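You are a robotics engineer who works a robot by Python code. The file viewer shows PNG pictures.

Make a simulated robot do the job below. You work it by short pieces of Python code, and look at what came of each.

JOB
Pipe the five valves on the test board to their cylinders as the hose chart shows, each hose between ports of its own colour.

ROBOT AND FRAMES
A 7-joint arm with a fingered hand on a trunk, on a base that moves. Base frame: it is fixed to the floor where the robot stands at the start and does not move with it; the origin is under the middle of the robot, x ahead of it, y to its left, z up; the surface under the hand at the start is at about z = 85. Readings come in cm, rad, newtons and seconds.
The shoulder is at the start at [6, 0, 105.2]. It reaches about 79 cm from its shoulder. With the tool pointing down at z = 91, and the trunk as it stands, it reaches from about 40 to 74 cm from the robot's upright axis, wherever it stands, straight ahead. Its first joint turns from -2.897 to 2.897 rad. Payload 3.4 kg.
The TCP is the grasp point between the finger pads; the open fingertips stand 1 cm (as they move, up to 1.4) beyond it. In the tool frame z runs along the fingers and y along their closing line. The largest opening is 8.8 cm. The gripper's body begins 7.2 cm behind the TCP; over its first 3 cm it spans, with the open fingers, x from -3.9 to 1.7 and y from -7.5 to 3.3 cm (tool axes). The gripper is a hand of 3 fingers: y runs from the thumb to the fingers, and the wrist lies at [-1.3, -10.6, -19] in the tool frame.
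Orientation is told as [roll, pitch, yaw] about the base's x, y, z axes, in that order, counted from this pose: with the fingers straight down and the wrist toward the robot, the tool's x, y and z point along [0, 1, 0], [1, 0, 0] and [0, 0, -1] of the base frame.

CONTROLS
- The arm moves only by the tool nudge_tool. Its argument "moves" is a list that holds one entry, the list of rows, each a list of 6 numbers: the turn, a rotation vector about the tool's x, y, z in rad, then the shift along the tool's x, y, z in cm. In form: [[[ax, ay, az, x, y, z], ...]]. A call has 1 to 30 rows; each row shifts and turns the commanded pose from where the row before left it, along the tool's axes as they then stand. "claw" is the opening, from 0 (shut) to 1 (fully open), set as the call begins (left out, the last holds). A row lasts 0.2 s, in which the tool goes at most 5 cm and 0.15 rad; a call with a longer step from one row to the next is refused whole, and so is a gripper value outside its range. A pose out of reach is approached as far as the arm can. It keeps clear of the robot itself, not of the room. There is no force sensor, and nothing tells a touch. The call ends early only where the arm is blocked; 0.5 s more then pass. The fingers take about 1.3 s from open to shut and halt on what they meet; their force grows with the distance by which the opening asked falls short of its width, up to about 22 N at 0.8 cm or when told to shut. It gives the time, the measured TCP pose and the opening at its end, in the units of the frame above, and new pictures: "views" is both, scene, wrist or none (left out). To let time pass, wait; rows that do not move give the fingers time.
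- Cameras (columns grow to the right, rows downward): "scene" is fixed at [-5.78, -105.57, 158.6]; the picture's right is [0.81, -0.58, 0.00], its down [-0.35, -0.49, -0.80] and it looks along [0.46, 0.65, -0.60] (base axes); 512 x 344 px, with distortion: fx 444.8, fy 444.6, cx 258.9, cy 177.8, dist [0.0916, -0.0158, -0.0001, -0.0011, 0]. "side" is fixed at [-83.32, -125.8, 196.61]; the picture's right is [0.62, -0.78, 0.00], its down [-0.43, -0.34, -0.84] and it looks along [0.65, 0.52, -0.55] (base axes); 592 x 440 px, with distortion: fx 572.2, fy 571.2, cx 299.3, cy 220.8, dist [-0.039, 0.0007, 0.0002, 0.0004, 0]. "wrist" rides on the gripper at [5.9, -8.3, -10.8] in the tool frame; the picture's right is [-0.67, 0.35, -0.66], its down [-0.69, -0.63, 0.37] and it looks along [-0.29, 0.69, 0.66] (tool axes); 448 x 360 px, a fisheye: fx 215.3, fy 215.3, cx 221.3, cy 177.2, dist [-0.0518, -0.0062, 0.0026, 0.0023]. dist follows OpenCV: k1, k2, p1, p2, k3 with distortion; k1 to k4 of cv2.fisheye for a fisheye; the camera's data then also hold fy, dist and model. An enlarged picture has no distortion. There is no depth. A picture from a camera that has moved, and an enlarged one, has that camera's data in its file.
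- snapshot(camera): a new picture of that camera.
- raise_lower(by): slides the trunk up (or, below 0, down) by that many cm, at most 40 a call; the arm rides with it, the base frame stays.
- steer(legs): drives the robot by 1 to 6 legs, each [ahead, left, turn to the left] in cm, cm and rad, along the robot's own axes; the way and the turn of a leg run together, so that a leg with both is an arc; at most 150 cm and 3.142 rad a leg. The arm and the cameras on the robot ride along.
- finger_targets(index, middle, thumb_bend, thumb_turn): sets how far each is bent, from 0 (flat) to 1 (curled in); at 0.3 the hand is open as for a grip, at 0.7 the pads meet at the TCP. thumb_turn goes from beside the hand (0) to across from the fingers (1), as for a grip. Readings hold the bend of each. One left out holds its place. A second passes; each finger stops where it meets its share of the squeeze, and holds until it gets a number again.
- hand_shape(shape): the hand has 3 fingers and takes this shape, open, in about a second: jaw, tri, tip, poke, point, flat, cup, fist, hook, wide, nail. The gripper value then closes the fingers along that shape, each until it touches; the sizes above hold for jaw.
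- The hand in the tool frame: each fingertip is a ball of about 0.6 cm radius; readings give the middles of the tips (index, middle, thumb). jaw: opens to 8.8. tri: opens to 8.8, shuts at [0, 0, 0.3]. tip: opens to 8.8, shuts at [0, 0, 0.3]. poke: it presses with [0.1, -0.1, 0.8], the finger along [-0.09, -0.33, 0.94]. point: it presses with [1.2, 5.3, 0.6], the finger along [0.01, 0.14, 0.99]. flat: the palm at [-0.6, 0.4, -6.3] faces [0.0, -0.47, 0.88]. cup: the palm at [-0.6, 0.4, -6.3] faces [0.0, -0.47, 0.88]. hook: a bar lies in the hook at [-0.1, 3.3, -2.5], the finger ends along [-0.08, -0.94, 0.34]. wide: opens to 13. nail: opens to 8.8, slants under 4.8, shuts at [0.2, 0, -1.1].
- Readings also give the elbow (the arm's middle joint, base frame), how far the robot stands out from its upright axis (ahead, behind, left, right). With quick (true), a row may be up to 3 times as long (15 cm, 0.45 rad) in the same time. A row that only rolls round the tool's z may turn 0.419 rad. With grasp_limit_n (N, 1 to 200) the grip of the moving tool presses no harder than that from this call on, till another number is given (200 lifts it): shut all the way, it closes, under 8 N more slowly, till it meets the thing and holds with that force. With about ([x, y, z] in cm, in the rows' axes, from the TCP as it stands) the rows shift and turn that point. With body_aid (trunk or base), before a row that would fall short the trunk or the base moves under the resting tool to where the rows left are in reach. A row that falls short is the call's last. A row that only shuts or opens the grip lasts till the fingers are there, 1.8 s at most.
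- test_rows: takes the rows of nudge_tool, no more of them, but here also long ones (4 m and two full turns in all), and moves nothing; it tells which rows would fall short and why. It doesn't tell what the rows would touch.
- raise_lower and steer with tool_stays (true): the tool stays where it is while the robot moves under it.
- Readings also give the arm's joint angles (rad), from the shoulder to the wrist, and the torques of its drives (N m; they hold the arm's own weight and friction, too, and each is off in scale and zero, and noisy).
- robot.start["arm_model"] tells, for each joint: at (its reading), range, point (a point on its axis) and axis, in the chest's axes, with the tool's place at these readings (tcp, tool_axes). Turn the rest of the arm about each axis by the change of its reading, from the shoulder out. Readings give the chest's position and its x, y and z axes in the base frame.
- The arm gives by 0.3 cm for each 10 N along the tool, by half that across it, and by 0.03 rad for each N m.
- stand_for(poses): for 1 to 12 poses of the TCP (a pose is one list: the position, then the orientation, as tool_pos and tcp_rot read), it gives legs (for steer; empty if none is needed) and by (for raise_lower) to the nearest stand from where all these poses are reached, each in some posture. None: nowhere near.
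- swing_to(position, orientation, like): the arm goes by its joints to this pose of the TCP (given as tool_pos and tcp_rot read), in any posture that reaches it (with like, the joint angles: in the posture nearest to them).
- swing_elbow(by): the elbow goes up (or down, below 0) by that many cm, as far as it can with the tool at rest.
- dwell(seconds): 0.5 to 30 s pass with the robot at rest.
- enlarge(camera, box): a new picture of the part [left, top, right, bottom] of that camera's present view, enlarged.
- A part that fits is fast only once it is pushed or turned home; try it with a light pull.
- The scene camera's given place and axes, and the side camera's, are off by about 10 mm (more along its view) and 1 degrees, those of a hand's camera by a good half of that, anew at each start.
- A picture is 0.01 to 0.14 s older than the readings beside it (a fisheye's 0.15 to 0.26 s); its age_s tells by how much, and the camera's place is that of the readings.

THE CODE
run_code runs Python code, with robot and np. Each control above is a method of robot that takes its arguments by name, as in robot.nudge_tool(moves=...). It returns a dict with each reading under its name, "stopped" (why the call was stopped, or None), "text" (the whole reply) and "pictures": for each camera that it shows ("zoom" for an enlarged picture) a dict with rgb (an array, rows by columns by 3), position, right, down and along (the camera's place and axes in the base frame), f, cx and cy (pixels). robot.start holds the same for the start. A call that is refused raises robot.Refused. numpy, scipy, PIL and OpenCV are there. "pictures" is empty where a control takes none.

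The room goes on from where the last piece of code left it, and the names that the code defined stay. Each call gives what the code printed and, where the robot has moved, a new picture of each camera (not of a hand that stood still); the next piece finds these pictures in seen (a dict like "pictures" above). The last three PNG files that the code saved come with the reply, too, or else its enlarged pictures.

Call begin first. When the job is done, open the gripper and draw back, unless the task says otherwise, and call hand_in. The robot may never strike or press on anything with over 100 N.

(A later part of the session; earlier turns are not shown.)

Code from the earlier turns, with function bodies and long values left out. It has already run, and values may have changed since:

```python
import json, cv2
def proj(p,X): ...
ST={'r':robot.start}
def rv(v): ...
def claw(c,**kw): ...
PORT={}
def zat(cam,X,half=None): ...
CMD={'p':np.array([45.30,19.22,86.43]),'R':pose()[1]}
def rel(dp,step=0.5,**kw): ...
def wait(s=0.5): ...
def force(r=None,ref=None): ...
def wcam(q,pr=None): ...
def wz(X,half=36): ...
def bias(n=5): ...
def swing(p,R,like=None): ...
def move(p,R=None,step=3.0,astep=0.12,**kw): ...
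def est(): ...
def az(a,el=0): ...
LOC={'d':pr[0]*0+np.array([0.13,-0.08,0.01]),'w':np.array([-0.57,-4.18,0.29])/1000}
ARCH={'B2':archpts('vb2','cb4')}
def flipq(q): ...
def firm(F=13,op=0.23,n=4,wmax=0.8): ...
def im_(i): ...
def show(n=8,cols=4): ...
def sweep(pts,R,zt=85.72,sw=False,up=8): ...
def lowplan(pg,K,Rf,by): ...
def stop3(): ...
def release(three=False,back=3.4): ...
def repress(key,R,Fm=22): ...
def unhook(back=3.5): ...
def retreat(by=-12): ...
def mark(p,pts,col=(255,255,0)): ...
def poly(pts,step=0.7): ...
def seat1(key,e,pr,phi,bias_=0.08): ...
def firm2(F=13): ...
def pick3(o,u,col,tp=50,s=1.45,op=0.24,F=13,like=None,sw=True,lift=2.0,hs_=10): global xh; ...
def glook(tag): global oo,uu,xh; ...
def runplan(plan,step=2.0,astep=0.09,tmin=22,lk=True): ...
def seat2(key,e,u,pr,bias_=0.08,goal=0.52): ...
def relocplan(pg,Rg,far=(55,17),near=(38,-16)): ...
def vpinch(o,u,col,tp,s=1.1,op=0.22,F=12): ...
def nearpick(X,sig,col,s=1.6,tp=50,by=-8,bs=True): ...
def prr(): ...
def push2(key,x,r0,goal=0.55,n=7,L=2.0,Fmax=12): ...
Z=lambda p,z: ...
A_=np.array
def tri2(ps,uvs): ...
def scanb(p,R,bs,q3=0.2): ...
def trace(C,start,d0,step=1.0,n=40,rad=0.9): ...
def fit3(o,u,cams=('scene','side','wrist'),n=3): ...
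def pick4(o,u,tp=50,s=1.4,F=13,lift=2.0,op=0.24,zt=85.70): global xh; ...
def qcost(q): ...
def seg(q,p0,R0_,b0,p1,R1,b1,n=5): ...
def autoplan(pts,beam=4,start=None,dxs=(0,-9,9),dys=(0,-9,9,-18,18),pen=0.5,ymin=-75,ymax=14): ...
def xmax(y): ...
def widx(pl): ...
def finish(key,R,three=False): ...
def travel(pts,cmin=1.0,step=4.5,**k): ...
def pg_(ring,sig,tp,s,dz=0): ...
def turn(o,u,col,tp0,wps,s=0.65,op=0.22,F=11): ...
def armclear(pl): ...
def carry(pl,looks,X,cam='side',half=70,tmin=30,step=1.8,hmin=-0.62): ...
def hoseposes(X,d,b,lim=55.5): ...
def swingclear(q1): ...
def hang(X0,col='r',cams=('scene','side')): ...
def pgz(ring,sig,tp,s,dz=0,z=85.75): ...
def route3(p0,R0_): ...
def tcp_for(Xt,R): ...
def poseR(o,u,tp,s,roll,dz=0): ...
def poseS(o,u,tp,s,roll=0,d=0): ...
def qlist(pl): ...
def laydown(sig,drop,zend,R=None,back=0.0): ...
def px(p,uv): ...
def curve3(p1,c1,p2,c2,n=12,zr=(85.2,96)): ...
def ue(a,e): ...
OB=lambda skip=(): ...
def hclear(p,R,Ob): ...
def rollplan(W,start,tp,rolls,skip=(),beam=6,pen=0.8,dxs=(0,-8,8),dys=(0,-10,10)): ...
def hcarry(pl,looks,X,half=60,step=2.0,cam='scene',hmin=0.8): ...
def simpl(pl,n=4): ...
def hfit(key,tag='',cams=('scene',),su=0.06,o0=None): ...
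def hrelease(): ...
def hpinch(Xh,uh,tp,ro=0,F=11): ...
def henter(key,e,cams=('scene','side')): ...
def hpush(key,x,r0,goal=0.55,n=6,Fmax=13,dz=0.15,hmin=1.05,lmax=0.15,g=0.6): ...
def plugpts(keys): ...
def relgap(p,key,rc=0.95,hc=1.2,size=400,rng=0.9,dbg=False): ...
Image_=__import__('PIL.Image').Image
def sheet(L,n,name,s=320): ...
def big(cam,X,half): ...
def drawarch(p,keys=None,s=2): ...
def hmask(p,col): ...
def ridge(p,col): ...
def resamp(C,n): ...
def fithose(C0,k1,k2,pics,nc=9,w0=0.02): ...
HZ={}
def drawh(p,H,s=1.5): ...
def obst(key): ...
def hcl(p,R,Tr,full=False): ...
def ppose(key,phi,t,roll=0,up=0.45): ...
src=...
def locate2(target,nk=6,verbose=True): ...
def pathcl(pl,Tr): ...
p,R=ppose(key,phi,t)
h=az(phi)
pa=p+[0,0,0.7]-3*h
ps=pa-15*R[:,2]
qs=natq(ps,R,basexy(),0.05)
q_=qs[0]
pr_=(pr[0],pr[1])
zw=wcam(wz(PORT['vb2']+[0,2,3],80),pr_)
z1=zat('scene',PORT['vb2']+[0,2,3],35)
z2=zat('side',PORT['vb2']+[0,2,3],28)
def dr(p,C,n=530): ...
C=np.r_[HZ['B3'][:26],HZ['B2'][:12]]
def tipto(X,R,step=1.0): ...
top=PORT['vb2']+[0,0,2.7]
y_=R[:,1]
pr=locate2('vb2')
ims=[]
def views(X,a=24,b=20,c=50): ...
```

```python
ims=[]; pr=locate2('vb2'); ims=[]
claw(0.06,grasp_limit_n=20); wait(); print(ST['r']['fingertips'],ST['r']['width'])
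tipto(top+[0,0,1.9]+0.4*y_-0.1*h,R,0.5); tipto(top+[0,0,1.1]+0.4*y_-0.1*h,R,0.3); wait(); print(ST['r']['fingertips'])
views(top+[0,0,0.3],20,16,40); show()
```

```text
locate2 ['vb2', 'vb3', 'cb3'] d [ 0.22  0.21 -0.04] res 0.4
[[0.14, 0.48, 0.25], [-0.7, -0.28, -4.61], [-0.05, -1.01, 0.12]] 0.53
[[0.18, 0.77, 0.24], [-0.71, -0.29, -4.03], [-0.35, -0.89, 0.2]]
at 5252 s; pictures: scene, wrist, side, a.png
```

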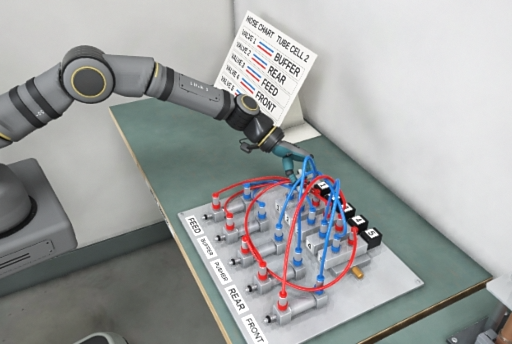

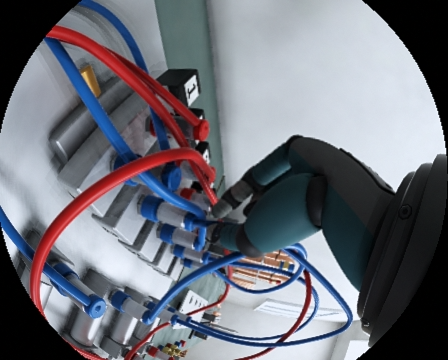

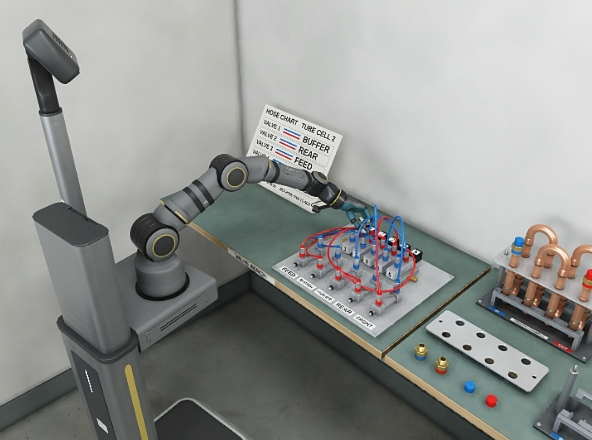

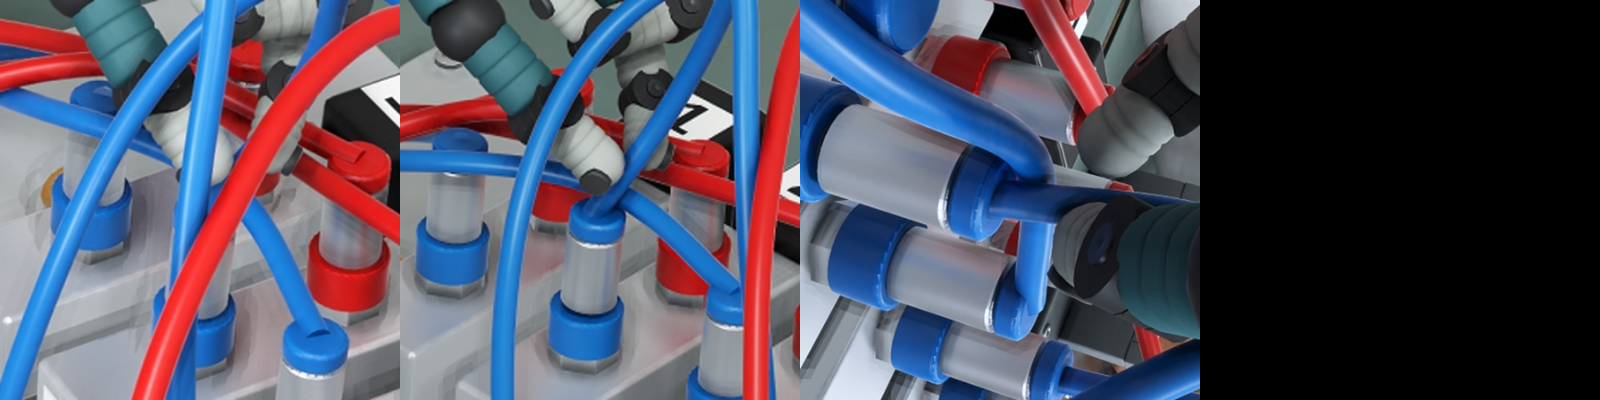

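```python
claw(0.12); wait(); print(ST['r']['fingertips'],ST['r']['width'])
def thumbto(X,R,step=1.0,i=2):
    T_=np.array(ST['r']['fingertips'])[i]; return move(A_(X,float)-LOC['d']-R@T_-bias(3),R,step=step)
thumbto(top+[0,0,1.0]-0.5*y_-0.05*h,R,0.3); wait(); ims=[]
views(top+[0,0,0.3],20,16,40); show(); print(ST['r']['fingertips'])
```

```text
[[0.09, 1.15, 0.29], [-0.71, -0.29, -4.03], [0.27, -1.22, 0.29]] 1.29
[[0.09, 1.15, 0.29], [-0.71, -0.29, -4.03], [-0.02, -1.2, 0.31]]
at 5255 s; pictures: scene, wrist, side, a.png
```

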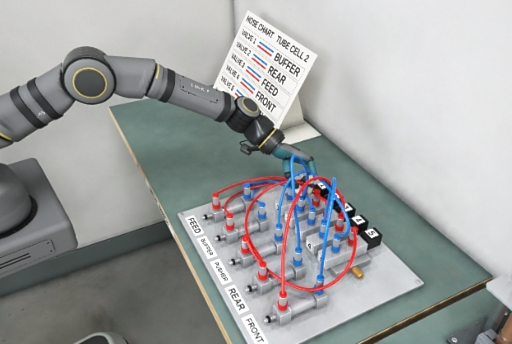

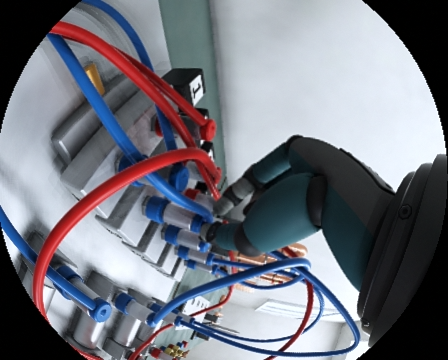

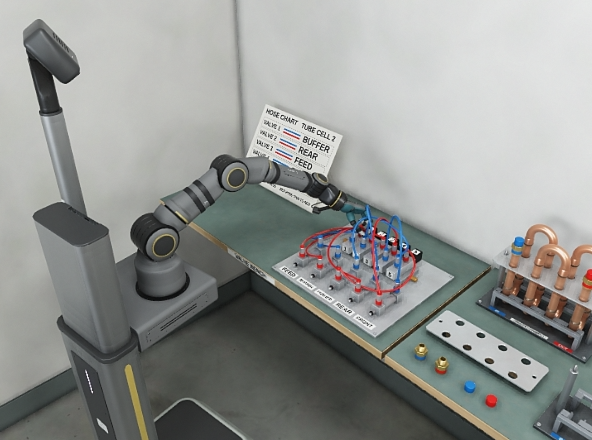

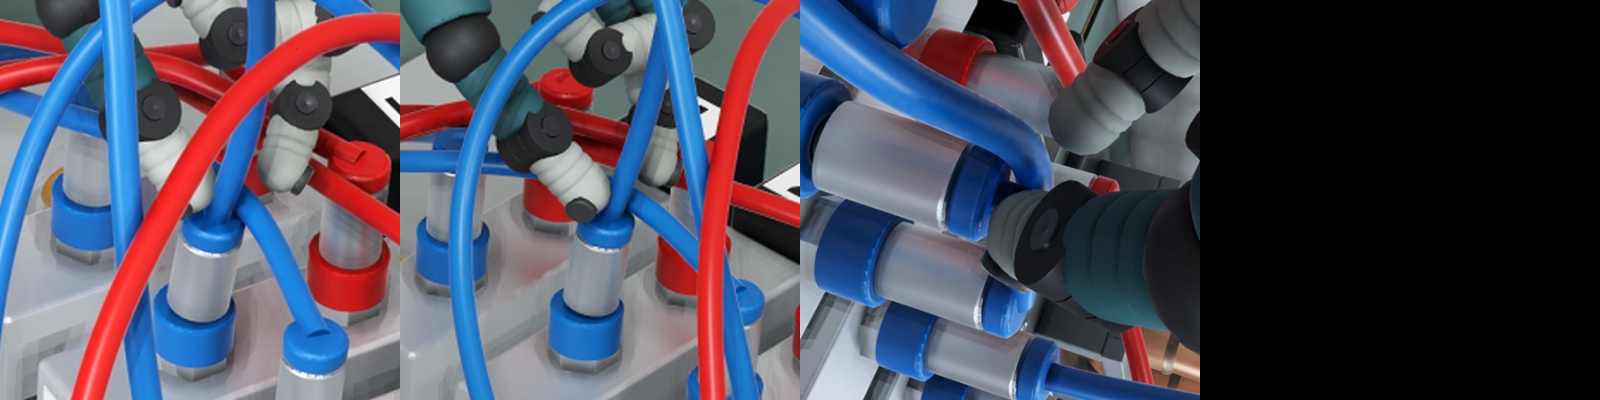

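```python
rel(-0.25*y_,step=0.3); wait()
rs=[rel([0,0,-0.03]) for _ in range(2)]; r0={'joint torques':np.mean([r['joint torques'] for r in rs],0)}; ims=[]
for i in range(9):
    r=rel([0,0,-0.14],step=0.15); F=force(r,r0)
    g,im=relgap(zat('side',PORT['vb2']+[0,0,0.8],24),'vb2',rng=0.3,dbg=True)
    print(i,'F',F.round(1),'gap %.2f lat %.2f'%(g,relgap.r['lat']),r['fingertips'][2],r['fingertips'][0])
    if F[2]>6: ims.append(im)
    if F[2]>20 or g<-0.06: break
views(top+[0,0,0.0],20,16,40); show()
```

```text
0 F [-0.1 -3.  -0.5] gap 0.05 lat 0.11 [-0.17, -1.24, 0.18] [0.09, 1.15, 0.29]
1 F [-0.  -2.9  1.8] gap 0.05 lat 0.10 [-0.12, -1.21, 0.33] [0.09, 1.15, 0.29]
2 F [ 0.1 -4.1  1.8] gap 0.06 lat 0.10 [0.08, -1.21, 0.26] [0.09, 1.15, 0.29]
3 F [-0.6 -3.7  2.7] gap 0.07 lat 0.10 [-0.01, -1.19, 0.21] [-0.04, 1.04, 0.27]
4 F [-0.  -3.5  4.8] gap 0.07 lat 0.10 [-0.07, -1.19, 0.34] [-0.04, 1.04, 0.27]
5 F [-1.  -3.6  5.8] gap 0.07 lat 0.10 [-0.07, -1.19, 0.34] [-0.04, 1.04, 0.27]
6 F [-0.6 -4.2  8.7] gap 0.07 lat 0.11 [-0.08, -1.23, 0.14] [-0.04, 1.04, 0.27]
7 F [-0.3 -5.  10.2] gap 0.07 lat 0.11 [-0.08, -1.23, 0.14] [-0.04, 1.04, 0.27]
8 F [-2.8 -4.7  0. ] gap 0.11 lat 0.11 [0.46, -1.37, 0.29] [-0.04, 1.04, 0.27]
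at 5263 s; pictures: scene, wrist, side, a.png
```

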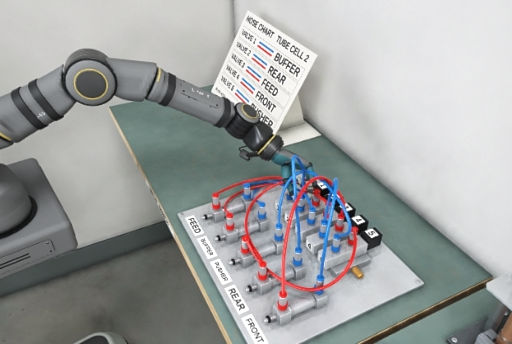

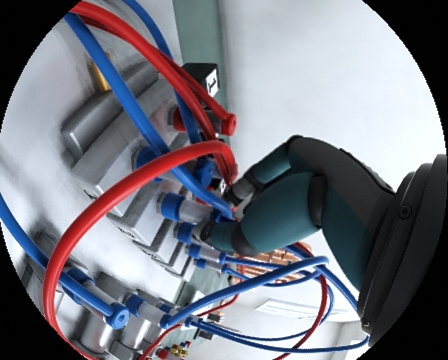

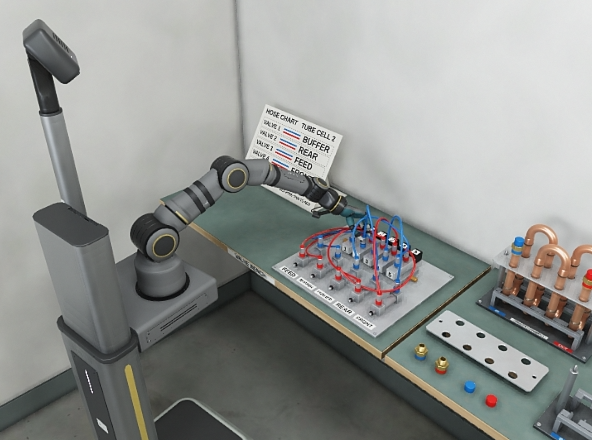

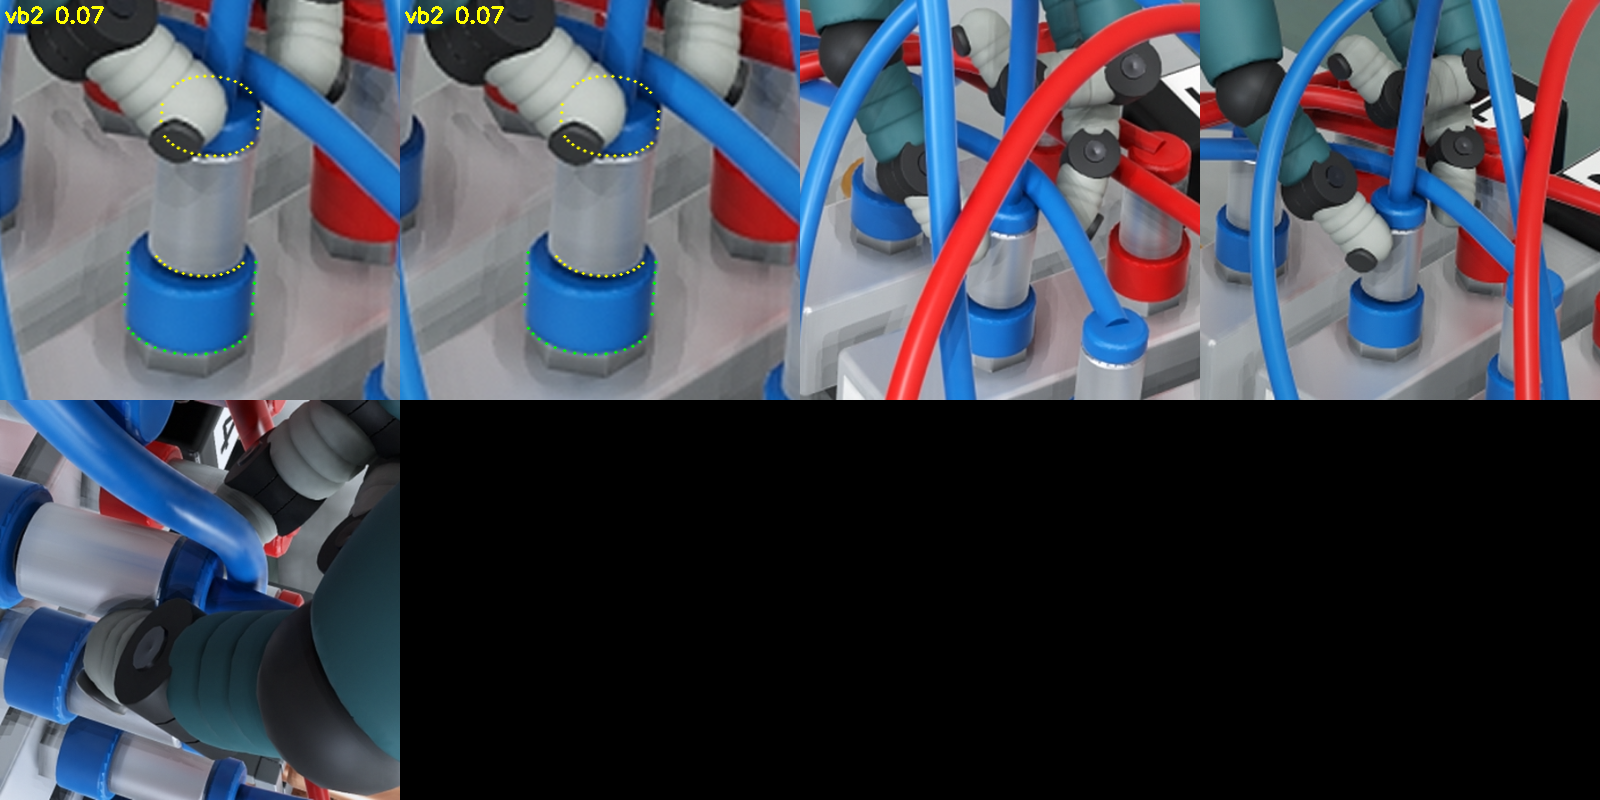

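```python
claw(0.24,grasp_limit_n=200); wait(); ims=[]
tipto(top+[0,0,-0.75]-0.0*h,R,0.4); wait(); pr=locate2('vb2'); tipto(top+[0,0,-0.75]-0.0*h,R,0.4); wait()
g,im=relgap(zat('side',PORT['vb2']+[0,0,0.8],24),'vb2',rng=0.3); ims.append(im)
views(top+[0,0,-0.5],20,16,40)
claw(0.0,grasp_limit_n=6); wait(); print(ST['r']['fingertips'],ST['r']['width'])
views(top+[0,0,-0.5],20,16,40); show()
```

```text
locate2 ['vb2', 'vr1'] d [0.21 0.09 0.07] res 0.1
vb2 gap 0.04 lat 0.04 sc 0.42 0.36 shift -0.02 0.06
[[0.17, 1.02, 0.42], [-0.71, -0.18, -4.94], [-0.01, -1.24, 0.23]] 0.85
at 5270 s; pictures: scene, wrist, side, a.png
```

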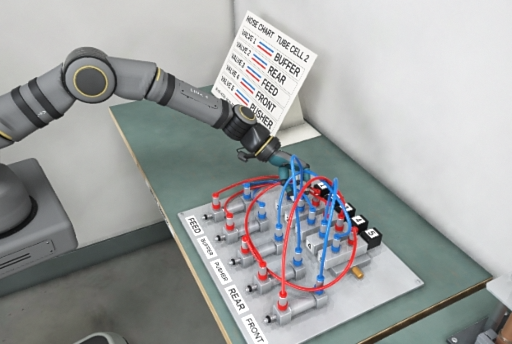

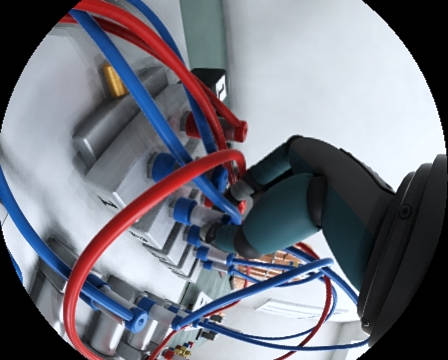

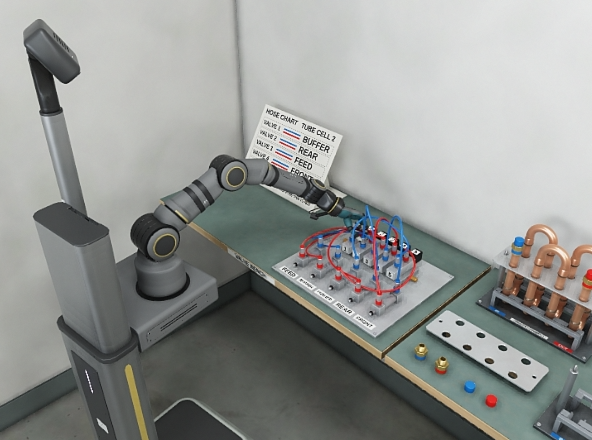

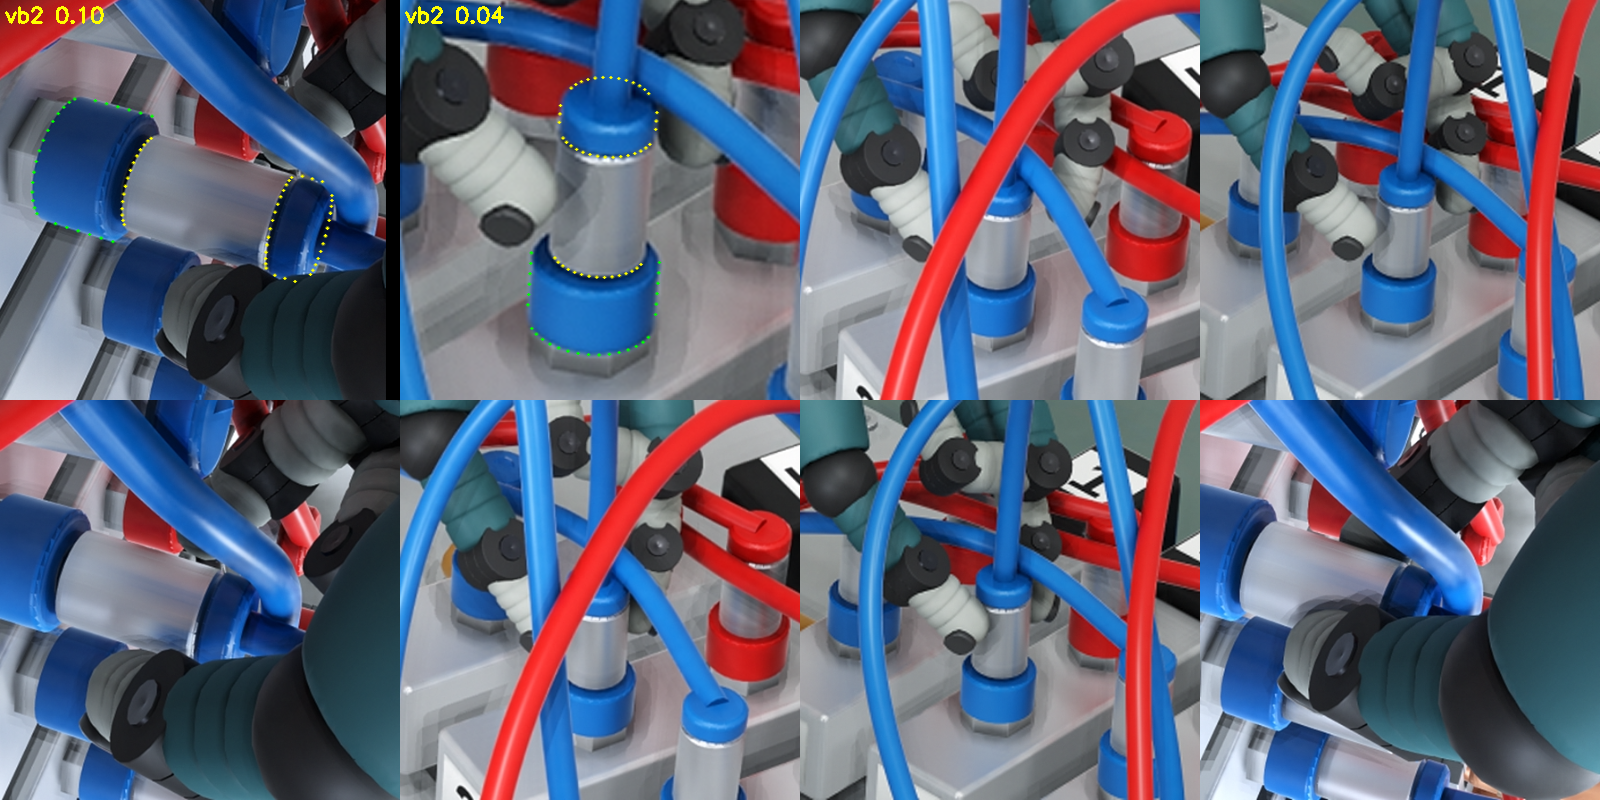

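```python
claw(0.0,grasp_limit_n=22); wait(); print(ST['r']['fingertips'],ST['r']['width'])
def gapnow(key,cam='side'):
    z=zat(cam,PORT[key]+[0,0,0.8],24) if cam!='wrist' else wcam(wz(PORT[key]+[0,0,0.8],44),(est()[0]+LOC['d'],rv(LOC['w'])@est()[1]))
    return relgap(z,key,rng=0.35,dbg=True)
def pushdown(key,n=8,Fm=26,cam='side',st=0.11):
    r0={'joint torques':np.mean([wait()['joint torques'] for _ in range(2)],0)}
    for i in range(n):
        r=rel([0,0,-st],step=0.15); F=force(r,r0); g,im=gapnow(key,cam)
        print(i,'F',F.round(1),'gap %.2f lat %.2f sc %.2f'%(g,relgap.r['lat'],relgap.r['sp']),r['fingertips'][2],r['fingertips'][0],r['width'])
        if i%2: ims.append(im)
        if F[2]>Fm or g<-0.075: break
    ims.append(im); return g,F
ims=[]; g,F=pushdown('vb2',n=8); views(top+[0,0,-1.0],20,16,40); show()
```

```text
[[0.12, 0.9, 0.37], [-0.76, -0.19, -4.98], [-0.02, -1.1, 0.22]] 0.71
0 F [-0.5  0.4  0.7] gap 0.03 lat -0.02 sc 0.36 [-0.02, -1.1, 0.22] [0.12, 0.85, 0.28] 0.71
1 F [-1.4  0.5  1.9] gap 0.03 lat -0.02 sc 0.36 [-0.02, -1.1, 0.22] [0.12, 0.85, 0.28] 0.69
2 F [-1.3  0.2  3.7] gap 0.03 lat -0.02 sc 0.36 [-0.02, -1.1, 0.22] [0.12, 0.85, 0.28] 0.69
3 F [-1.  -0.2  5.4] gap 0.03 lat -0.03 sc 0.36 [-0.02, -1.1, 0.22] [0.12, 0.85, 0.28] 0.69
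4 F [-0.4 -0.8  7.3] gap 0.04 lat -0.01 sc 0.36 [-0.02, -1.1, 0.22] [0.12, 0.85, 0.28] 0.69
5 F [ 0.  -0.9  9.4] gap 0.03 lat 0.01 sc 0.37 [-0.03, -1.12, 0.15] [0.04, 0.96, 0.46] 0.68
6 F [-0.4  0.8 10.4] gap 0.03 lat 0.06 sc 0.36 [-0.24, -1.09, 0.27] [0.04, 0.96, 0.46] 0.55
7 F [ 2.1 -0.9 11.2] gap -0.05 lat 0.05 sc 0.35 [-0.24, -1.09, 0.27] [0.04, 0.96, 0.46] 0.54
at 5276 s; pictures: scene, wrist, side, a.png
```

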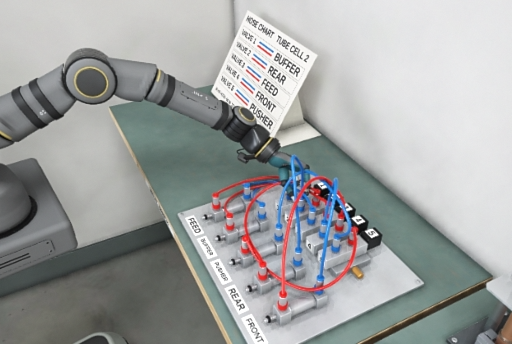

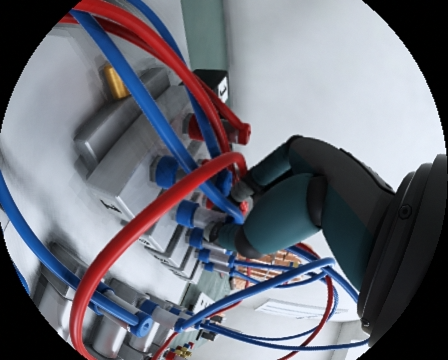

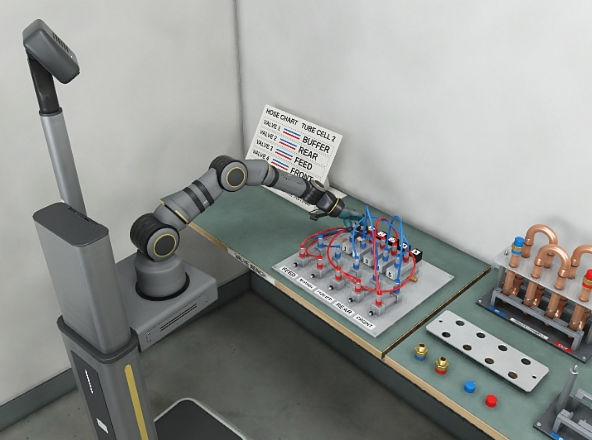

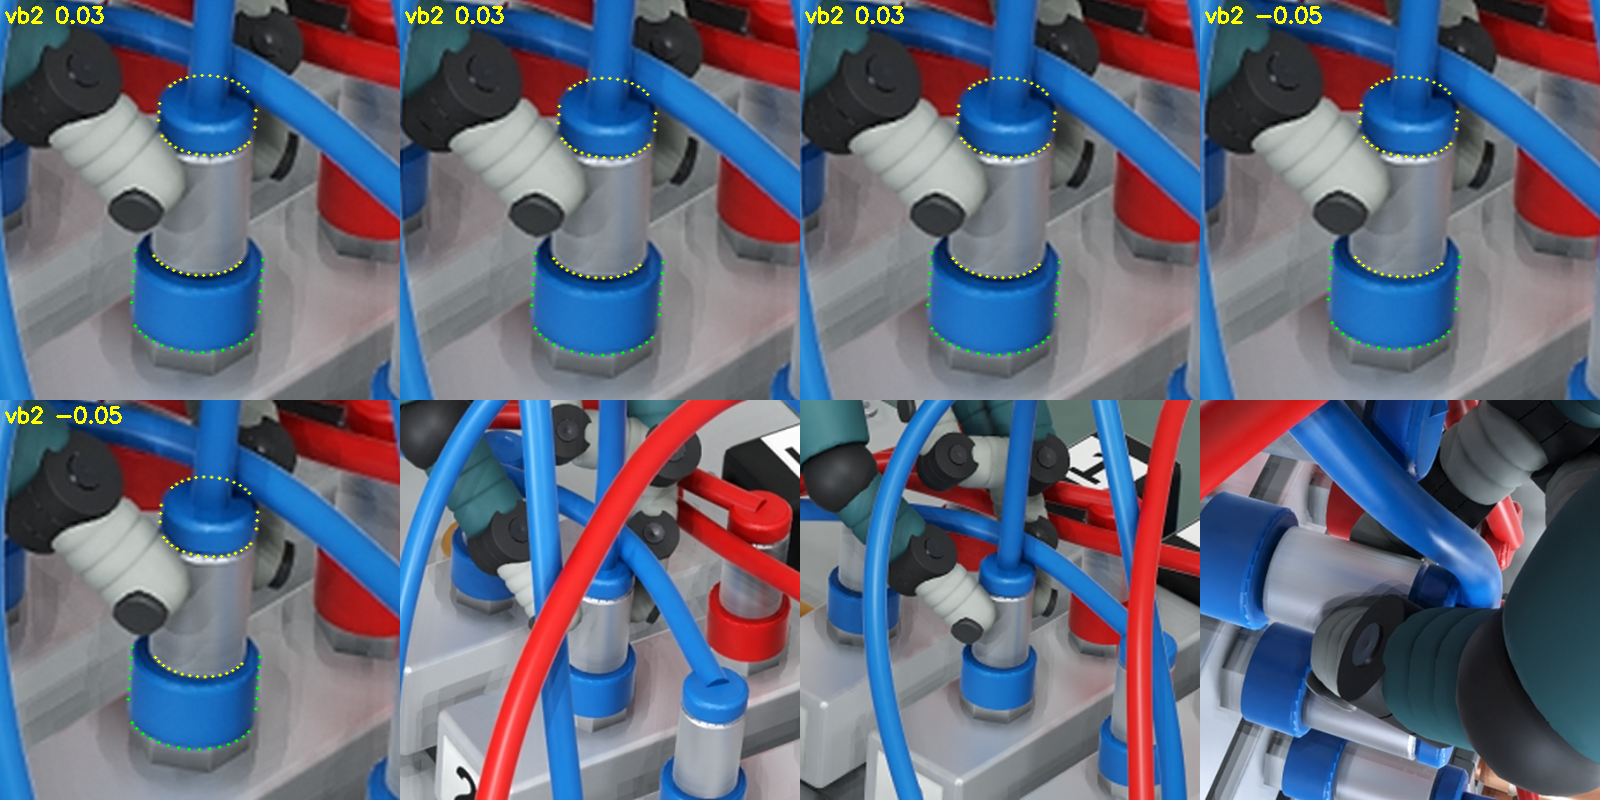

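```python
ims=[]; g,F=pushdown('vb2',n=2,st=0.1); show()
```

```text
0 F [-1.5  1.   1. ] gap -0.07 lat 0.07 sc 0.35 [-0.24, -1.09, 0.27] [0.04, 0.96, 0.46] 0.54
1 F [ 0.5 -1.1  1.5] gap -0.07 lat 0.05 sc 0.35 [-0.24, -1.09, 0.27] [0.04, 0.96, 0.46] 0.54
at 5278 s; pictures: scene, wrist, side, a.png
```

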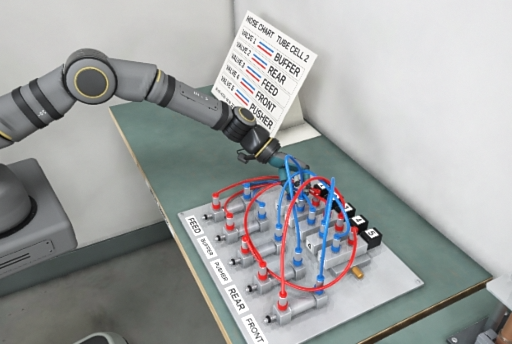

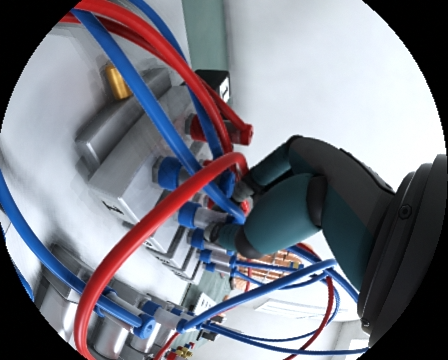

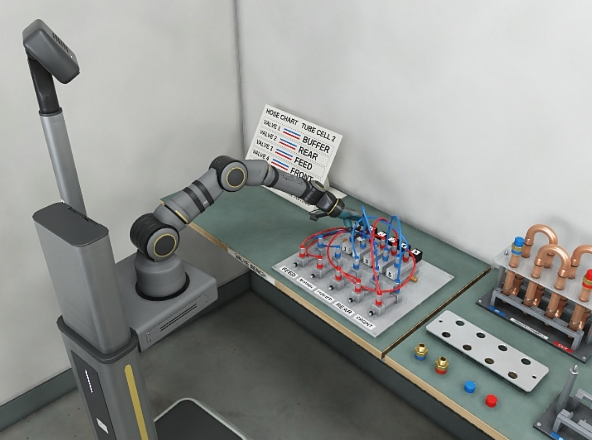

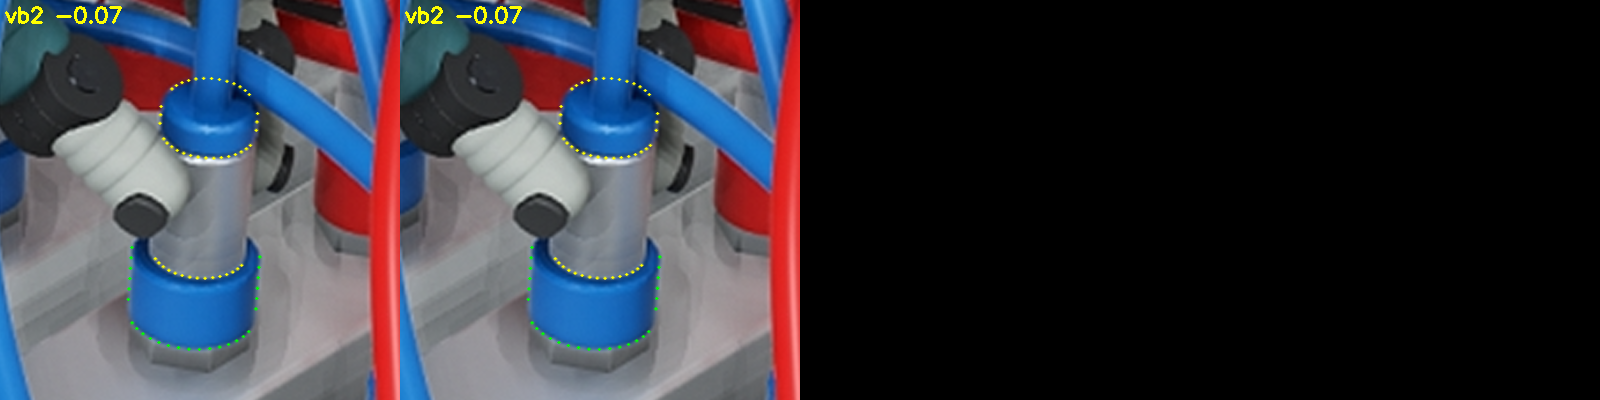

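```python
ims=[]; r0={'joint torques':np.mean([wait()['joint torques'] for _ in range(2)],0)}
for i in range(9):
    r=rel([0,0,0.17],step=0.2); F=force(r,r0); g,im=gapnow('vb2')
    print(i,'F',F.round(1),'gap %.2f lat %.2f'%(g,relgap.r['lat']),r['fingertips'][2],r['fingertips'][0],r['width'])
    if F[2]<-22 or g>0.0: break
ims.append(im); views(top+[0,0,-1.0],20,16,40); show()
```

```text
0 F [-1.  -0.4 -1.7] gap -0.08 lat 0.05 [-0.24, -1.09, 0.27] [0.04, 0.96, 0.46] 0.54
1 F [-0.7 -0.8 -5.1] gap -0.08 lat 0.04 [-0.24, -1.09, 0.27] [0.04, 0.96, 0.46] 0.51
2 F [ 0.1 -1.5 -7.9] gap -0.07 lat 0.05 [-0.24, -1.09, 0.27] [0.04, 0.96, 0.46] 0.5
3 F [ -1.    0.1 -11.4] gap -0.08 lat 0.05 [0.0, -1.11, 0.21] [0.04, 0.96, 0.46] 0.5
4 F [  0.3  -0.6 -12.6] gap -0.10 lat 0.03 [0.0, -1.11, 0.21] [0.04, 0.96, 0.46] 0.51
5 F [ -1.2   1.5 -15.7] gap -0.10 lat 0.03 [0.0, -1.11, 0.21] [0.04, 0.96, 0.46] 0.51
6 F [ -1.4   1.7 -18.2] gap -0.11 lat 0.04 [-0.06, -1.1, 0.18] [0.04, 0.96, 0.46] 0.51
7 F [ -2.1   0.9 -22.7] gap -0.12 lat 0.01 [-0.06, -1.1, 0.18] [0.13, 0.81, 0.43] 0.5
at 5282 s; pictures: scene, wrist, side, a.png
```

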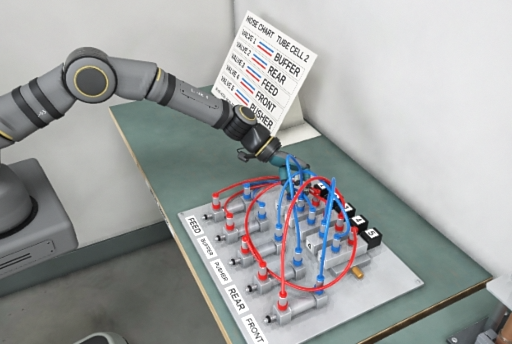

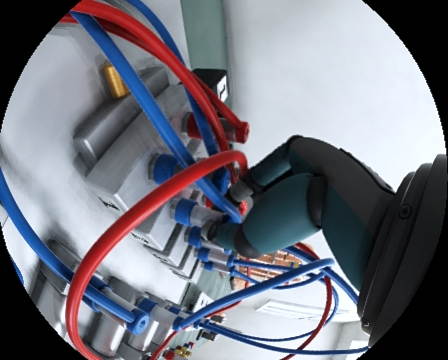

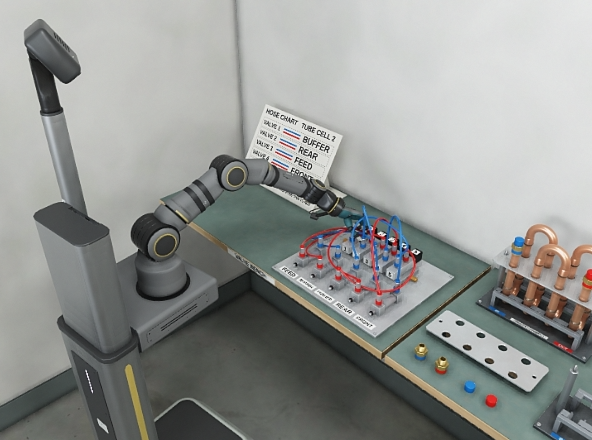

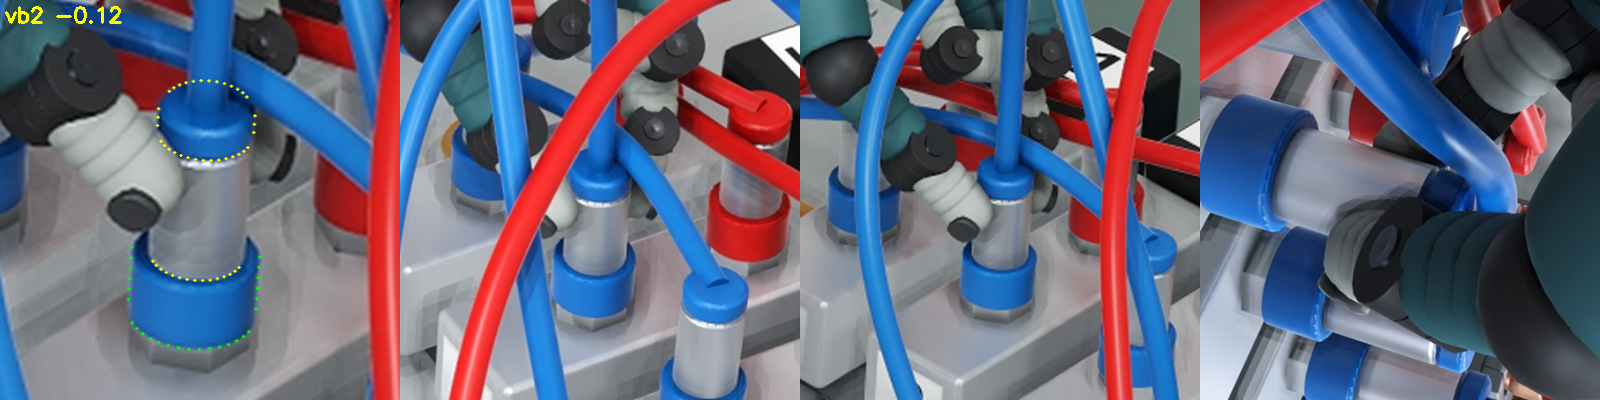

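```python
rel([0,0,-0.6],step=0.3); claw(0.29,grasp_limit_n=200); wait()
tipto(top+[0,0,2.2],R,0.8); tipto(top+[0,0,2.4]-3*h,R,1.0); move(CMD['p']-6*R[:,2],R,step=2); wait()
src2=src.replace("def relgap(","def relgap2(").replace("relgap.r=","relgap2.r=").replace(",('rim',0.0,0.7,near,-1)])","])\n    Xs,ns=pts([('rim',0.0,0.7,np.linspace(-1.0,1.0,17),-1)])")
src2=src2.replace("    uu_=proj(p,X0+0.9*ez","    as_,bs,ss=search(Xs,ns,ac,bc-0.03,(0.05,0.25),0.04); as_,bs,ss=search(Xs,ns,as_,bs,(0.02,0.05),0.015); relgap2.sh=(bs-bc,ss)\n    uu_=proj(p,X0+0.9*ez")
src2=src2.replace("(Xp+ap*e2+bp*ez,(255,255,0)))","(Xp+ap*e2+bp*ez,(255,255,0)),(Xs+as_*e2+bs*ez,(0,0,0)))")
exec(src2)
def allgaps(keys=None,n=2):
    for k in keys or sorted(PORT):
        row=k
        for cam in ('scene','side'):
            v=[]
            for _ in range(n):
                g,im=relgap2(zat(cam,PORT[k]+[0,0,0.8],23),k,rng=0.25,dbg=True); v.append([relgap2.sh[0],g,relgap2.r['lat'],relgap2.sh[1],relgap2.r['sc'],relgap2.r['sp']])
            v=np.mean(v,0); row+='  | %s shoulder %+.2f ring %+.2f lat %+.2f (%.2f %.2f %.2f)'%((cam,)+tuple(v))
        print(row)
allgaps()
```

```text
cb1  | scene shoulder -0.10 ring -0.09 lat +0.01 (0.40 0.42 0.38)  | side shoulder -0.10 ring -0.09 lat +0.00 (0.42 0.40 0.35)
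cb2  | scene shoulder -0.11 ring -0.07 lat +0.00 (0.41 0.40 0.39)  | side shoulder -0.10 ring -0.08 lat +0.00 (0.42 0.41 0.40)
cb3  | scene shoulder -0.11 ring -0.06 lat +0.00 (0.41 0.35 0.37)  | side shoulder -0.10 ring -0.07 lat -0.04 (0.42 0.40 0.36)
cb4  | scene shoulder -0.02 ring +0.06 lat +0.02 (0.42 0.40 0.37)  | side shoulder -0.04 ring +0.02 lat +0.04 (0.24 0.33 0.26)
cb5  | scene shoulder -0.32 ring -0.01 lat +0.04 (0.22 0.31 0.39)  | side shoulder -0.26 ring -0.02 lat +0.03 (0.19 0.35 0.37)
cr1  | scene shoulder -0.09 ring -0.07 lat -0.01 (0.41 0.43 0.40)  | side shoulder -0.09 ring -0.07 lat -0.01 (0.43 0.45 0.40)
cr2  | scene shoulder -0.07 ring -0.02 lat +0.01 (0.44 0.43 0.39)  | side shoulder -0.07 ring -0.04 lat +0.01 (0.45 0.44 0.41)
cr3  | scene shoulder -0.09 ring -0.05 lat -0.02 (0.42 0.36 0.31)  | side shoulder -0.10 ring -0.08 lat +0.01 (0.44 0.43 0.36)
cr4  | scene shoulder -0.06 ring +0.00 lat -0.01 (0.41 0.43 0.38)  | side shoulder -0.08 ring -0.04 lat -0.03 (0.44 0.44 0.40)
cr5  | scene shoulder -0.11 ring -0.07 lat +0.01 (0.39 0.44 0.41)  | side shoulder -0.09 ring -0.08 lat +0.01 (0.43 0.44 0.29)
vb1  | scene shoulder -0.03 ring -0.02 lat +0.07 (0.27 0.37 0.14)  | side shoulder -0.06 ring +0.00 lat +0.03 (0.25 0.35 0.17)
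vb2  | scene shoulder -0.11 ring -0.14 lat -0.04 (0.41 0.39 0.27)  | side shoulder -0.12 ring -0.15 lat -0.01 (0.42 0.42 0.33)
vb3  | scene shoulder -0.09 ring -0.05 lat +0.07 (0.41 0.40 0.37)  | side shoulder -0.09 ring -0.08 lat +0.08 (0.10 0.25 0.25)
vb4  | scene shoulder -0.05 ring -0.01 lat +0.01 (0.30 0.33 0.25)  | side shoulder -0.07 ring -0.04 lat +0.01 (0.42 0.41 0.37)
vb5  | scene shoulder -0.11 ring -0.07 lat +0.00 (0.41 0.40 0.40)  | side shoulder -0.10 ring -0.08 lat +0.01 (0.39 0.26 0.30)
vr1  | scene shoulder -0.08 ring -0.06 lat +0.04 (0.41 0.16 0.18)  | side shoulder -0.33 ring -0.06 lat -0.03 (0.15 0.18 0.23)
vr2  | scene shoulder -0.07 ring +0.02 lat +0.11 (0.43 0.42 0.23)  | side shoulder -0.33 ring -0.02 lat +0.14 (0.08 0.26 0.10)
vr3  | scene shoulder -0.15 ring -0.06 lat -0.04 (0.05 0.23 0.07)  | side shoulder -0.09 ring -0.08 lat +0.01 (0.44 0.38 0.38)
vr4  | scene shoulder -0.06 ring -0.02 lat +0.05 (0.43 0.42 0.32)  | side shoulder -0.06 ring -0.03 lat +0.06 (0.44 0.41 0.36)
vr5  | scene shoulder -0.06 ring -0.01 lat +0.03 (0.31 0.35 0.33)  | side shoulder -0.05 ring -0.02 lat +0.03 (0.46 0.44 0.21)
at 5289 s; pictures: scene, wrist, side, 9631_zoom.png, 9632_zoom.png, 9633_zoom.png
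```

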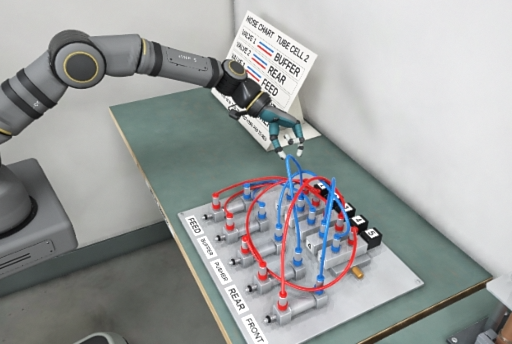

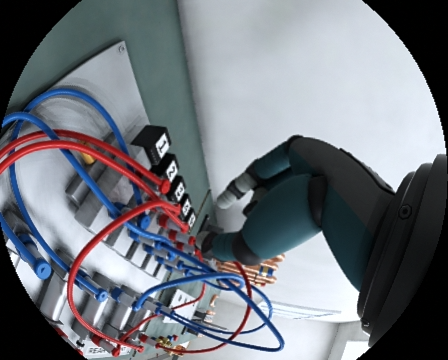

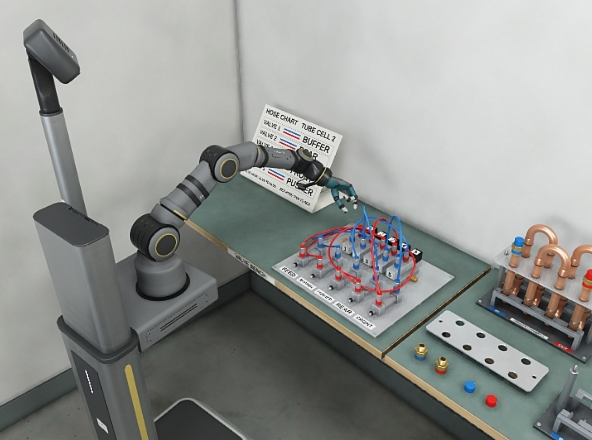

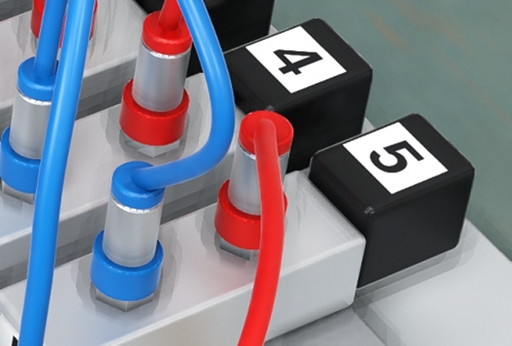

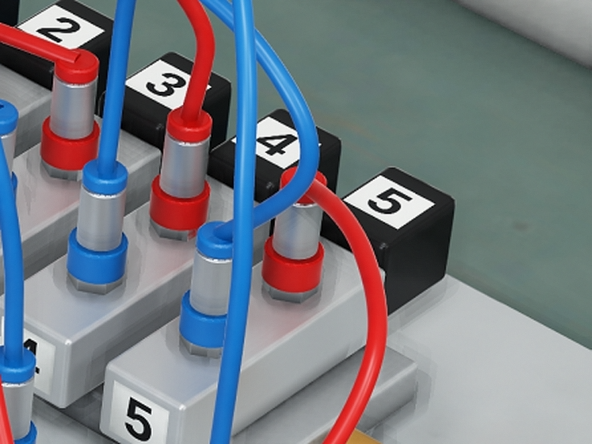

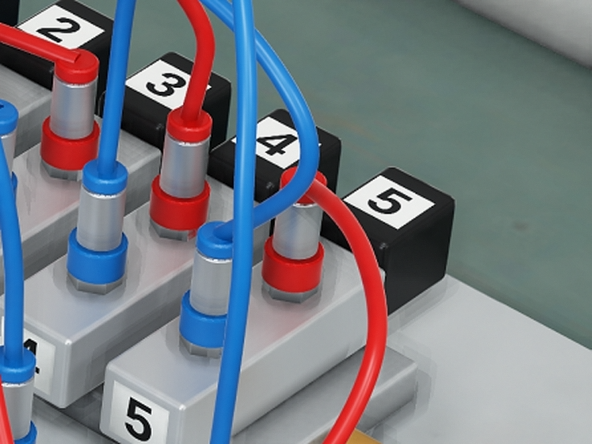

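```python
zs=big('scene',[39,-53,94],95); zd=big('side',[39,-53,95],70)
for nm,k1,k2 in [('B2','vb2','cb4'),('B5','vb5','cb3'),('B4','vb4','cb5'),('R1','vr4','cr5'),('R3','vr5','cr3')]:
    HZ[nm]=fithose(HZ[nm][1:-1],k1,k2,[zs,zd],w0=0.1); ARCH[nm]=HZ[nm]
a_=drawh(zs,{k:HZ[k] for k in ('B2','B5','B4','R1','R3')},2.0); b_=drawh(zd,{k:HZ[k] for k in ('B2','B5','B4','R1','R3')},a_.shape[0]/zd['rgb'].shape[0]); h_=min(a_.shape[0],b_.shape[0])
Image_.fromarray(np.hstack([a_[:h_,200:850],b_[:h_,100:800]])).save('a.png')
def cands(key,up=-0.75,phis=range(-130,91,10)):
    Tr=obst(key); out=[]
    for phi in phis:
        for t in (30,40,50,60):
            p,R=ppose(key,phi,t,up=up); h=az(phi); c0=hcl(p,R,Tr)
            if c0<-0.6: continue
            c1=min(hcl(p+[0,0,d*0.4]-h*d,R,Tr) for d in (0,1.5,3)); c2=min(hcl(p+[0,0,1.2]-h*3-R[:,2]*d,R,Tr) for d in (2,4,6,8,11,14))
            out.append((round(min(c0,c1,c2),1),round(c0,1),phi,t))
    out.sort(reverse=True); print(key,[tuple(float(x) for x in o_) for o_ in out[:10]])
for k in ('cb4','cb5'): cands(k)
```

```text
vb2 cb4 len 38.9 top 110.2 rms 0.32 moved 1.2
vb5 cb3 len 38.6 top 103.9 rms 0.24 moved 1.2
vb4 cb5 len 39.7 top 109.3 rms 0.06 moved 0.6
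vr4 cr5 len 38.7 top 105.4 rms 0.37 moved 0.6
vr5 cr3 len 40.0 top 96.7 rms 0.26 moved 0.6
cb4 [(1.4, 1.4, -70.0, 40.0), (1.2, 1.4, -50.0, 40.0), (1.2, 1.4, -60.0, 40.0), (1.2, 1.2, -80.0, 40.0), (1.0, 1.0, -90.0, 40.0), (0.9, 1.0, -70.0, 30.0), (0.9, 0.9, -30.0, 30.0), (0.9, 0.9, -80.0, 30.0), (0.7, 0.7, -40.0, 40.0), (0.6, 0.8, -60.0, 30.0)]
cb5 [(-0.2, -0.2, 30.0, 40.0), (-0.2, -0.2, 30.0, 30.0), (-0.3, -0.3, 30.0, 60.0), (-0.3, -0.3, 30.0, 50.0), (-0.4, -0.4, 20.0, 60.0), (-0.5, -0.4, 80.0, 30.0), (-0.5, -0.5, 40.0, 30.0), (-0.5, -0.5, 20.0, 50.0), (-0.5, -0.5, 20.0, 40.0), (-0.5, -0.5, 20.0, 30.0)]
at 5289 s; pictures: a.png
```

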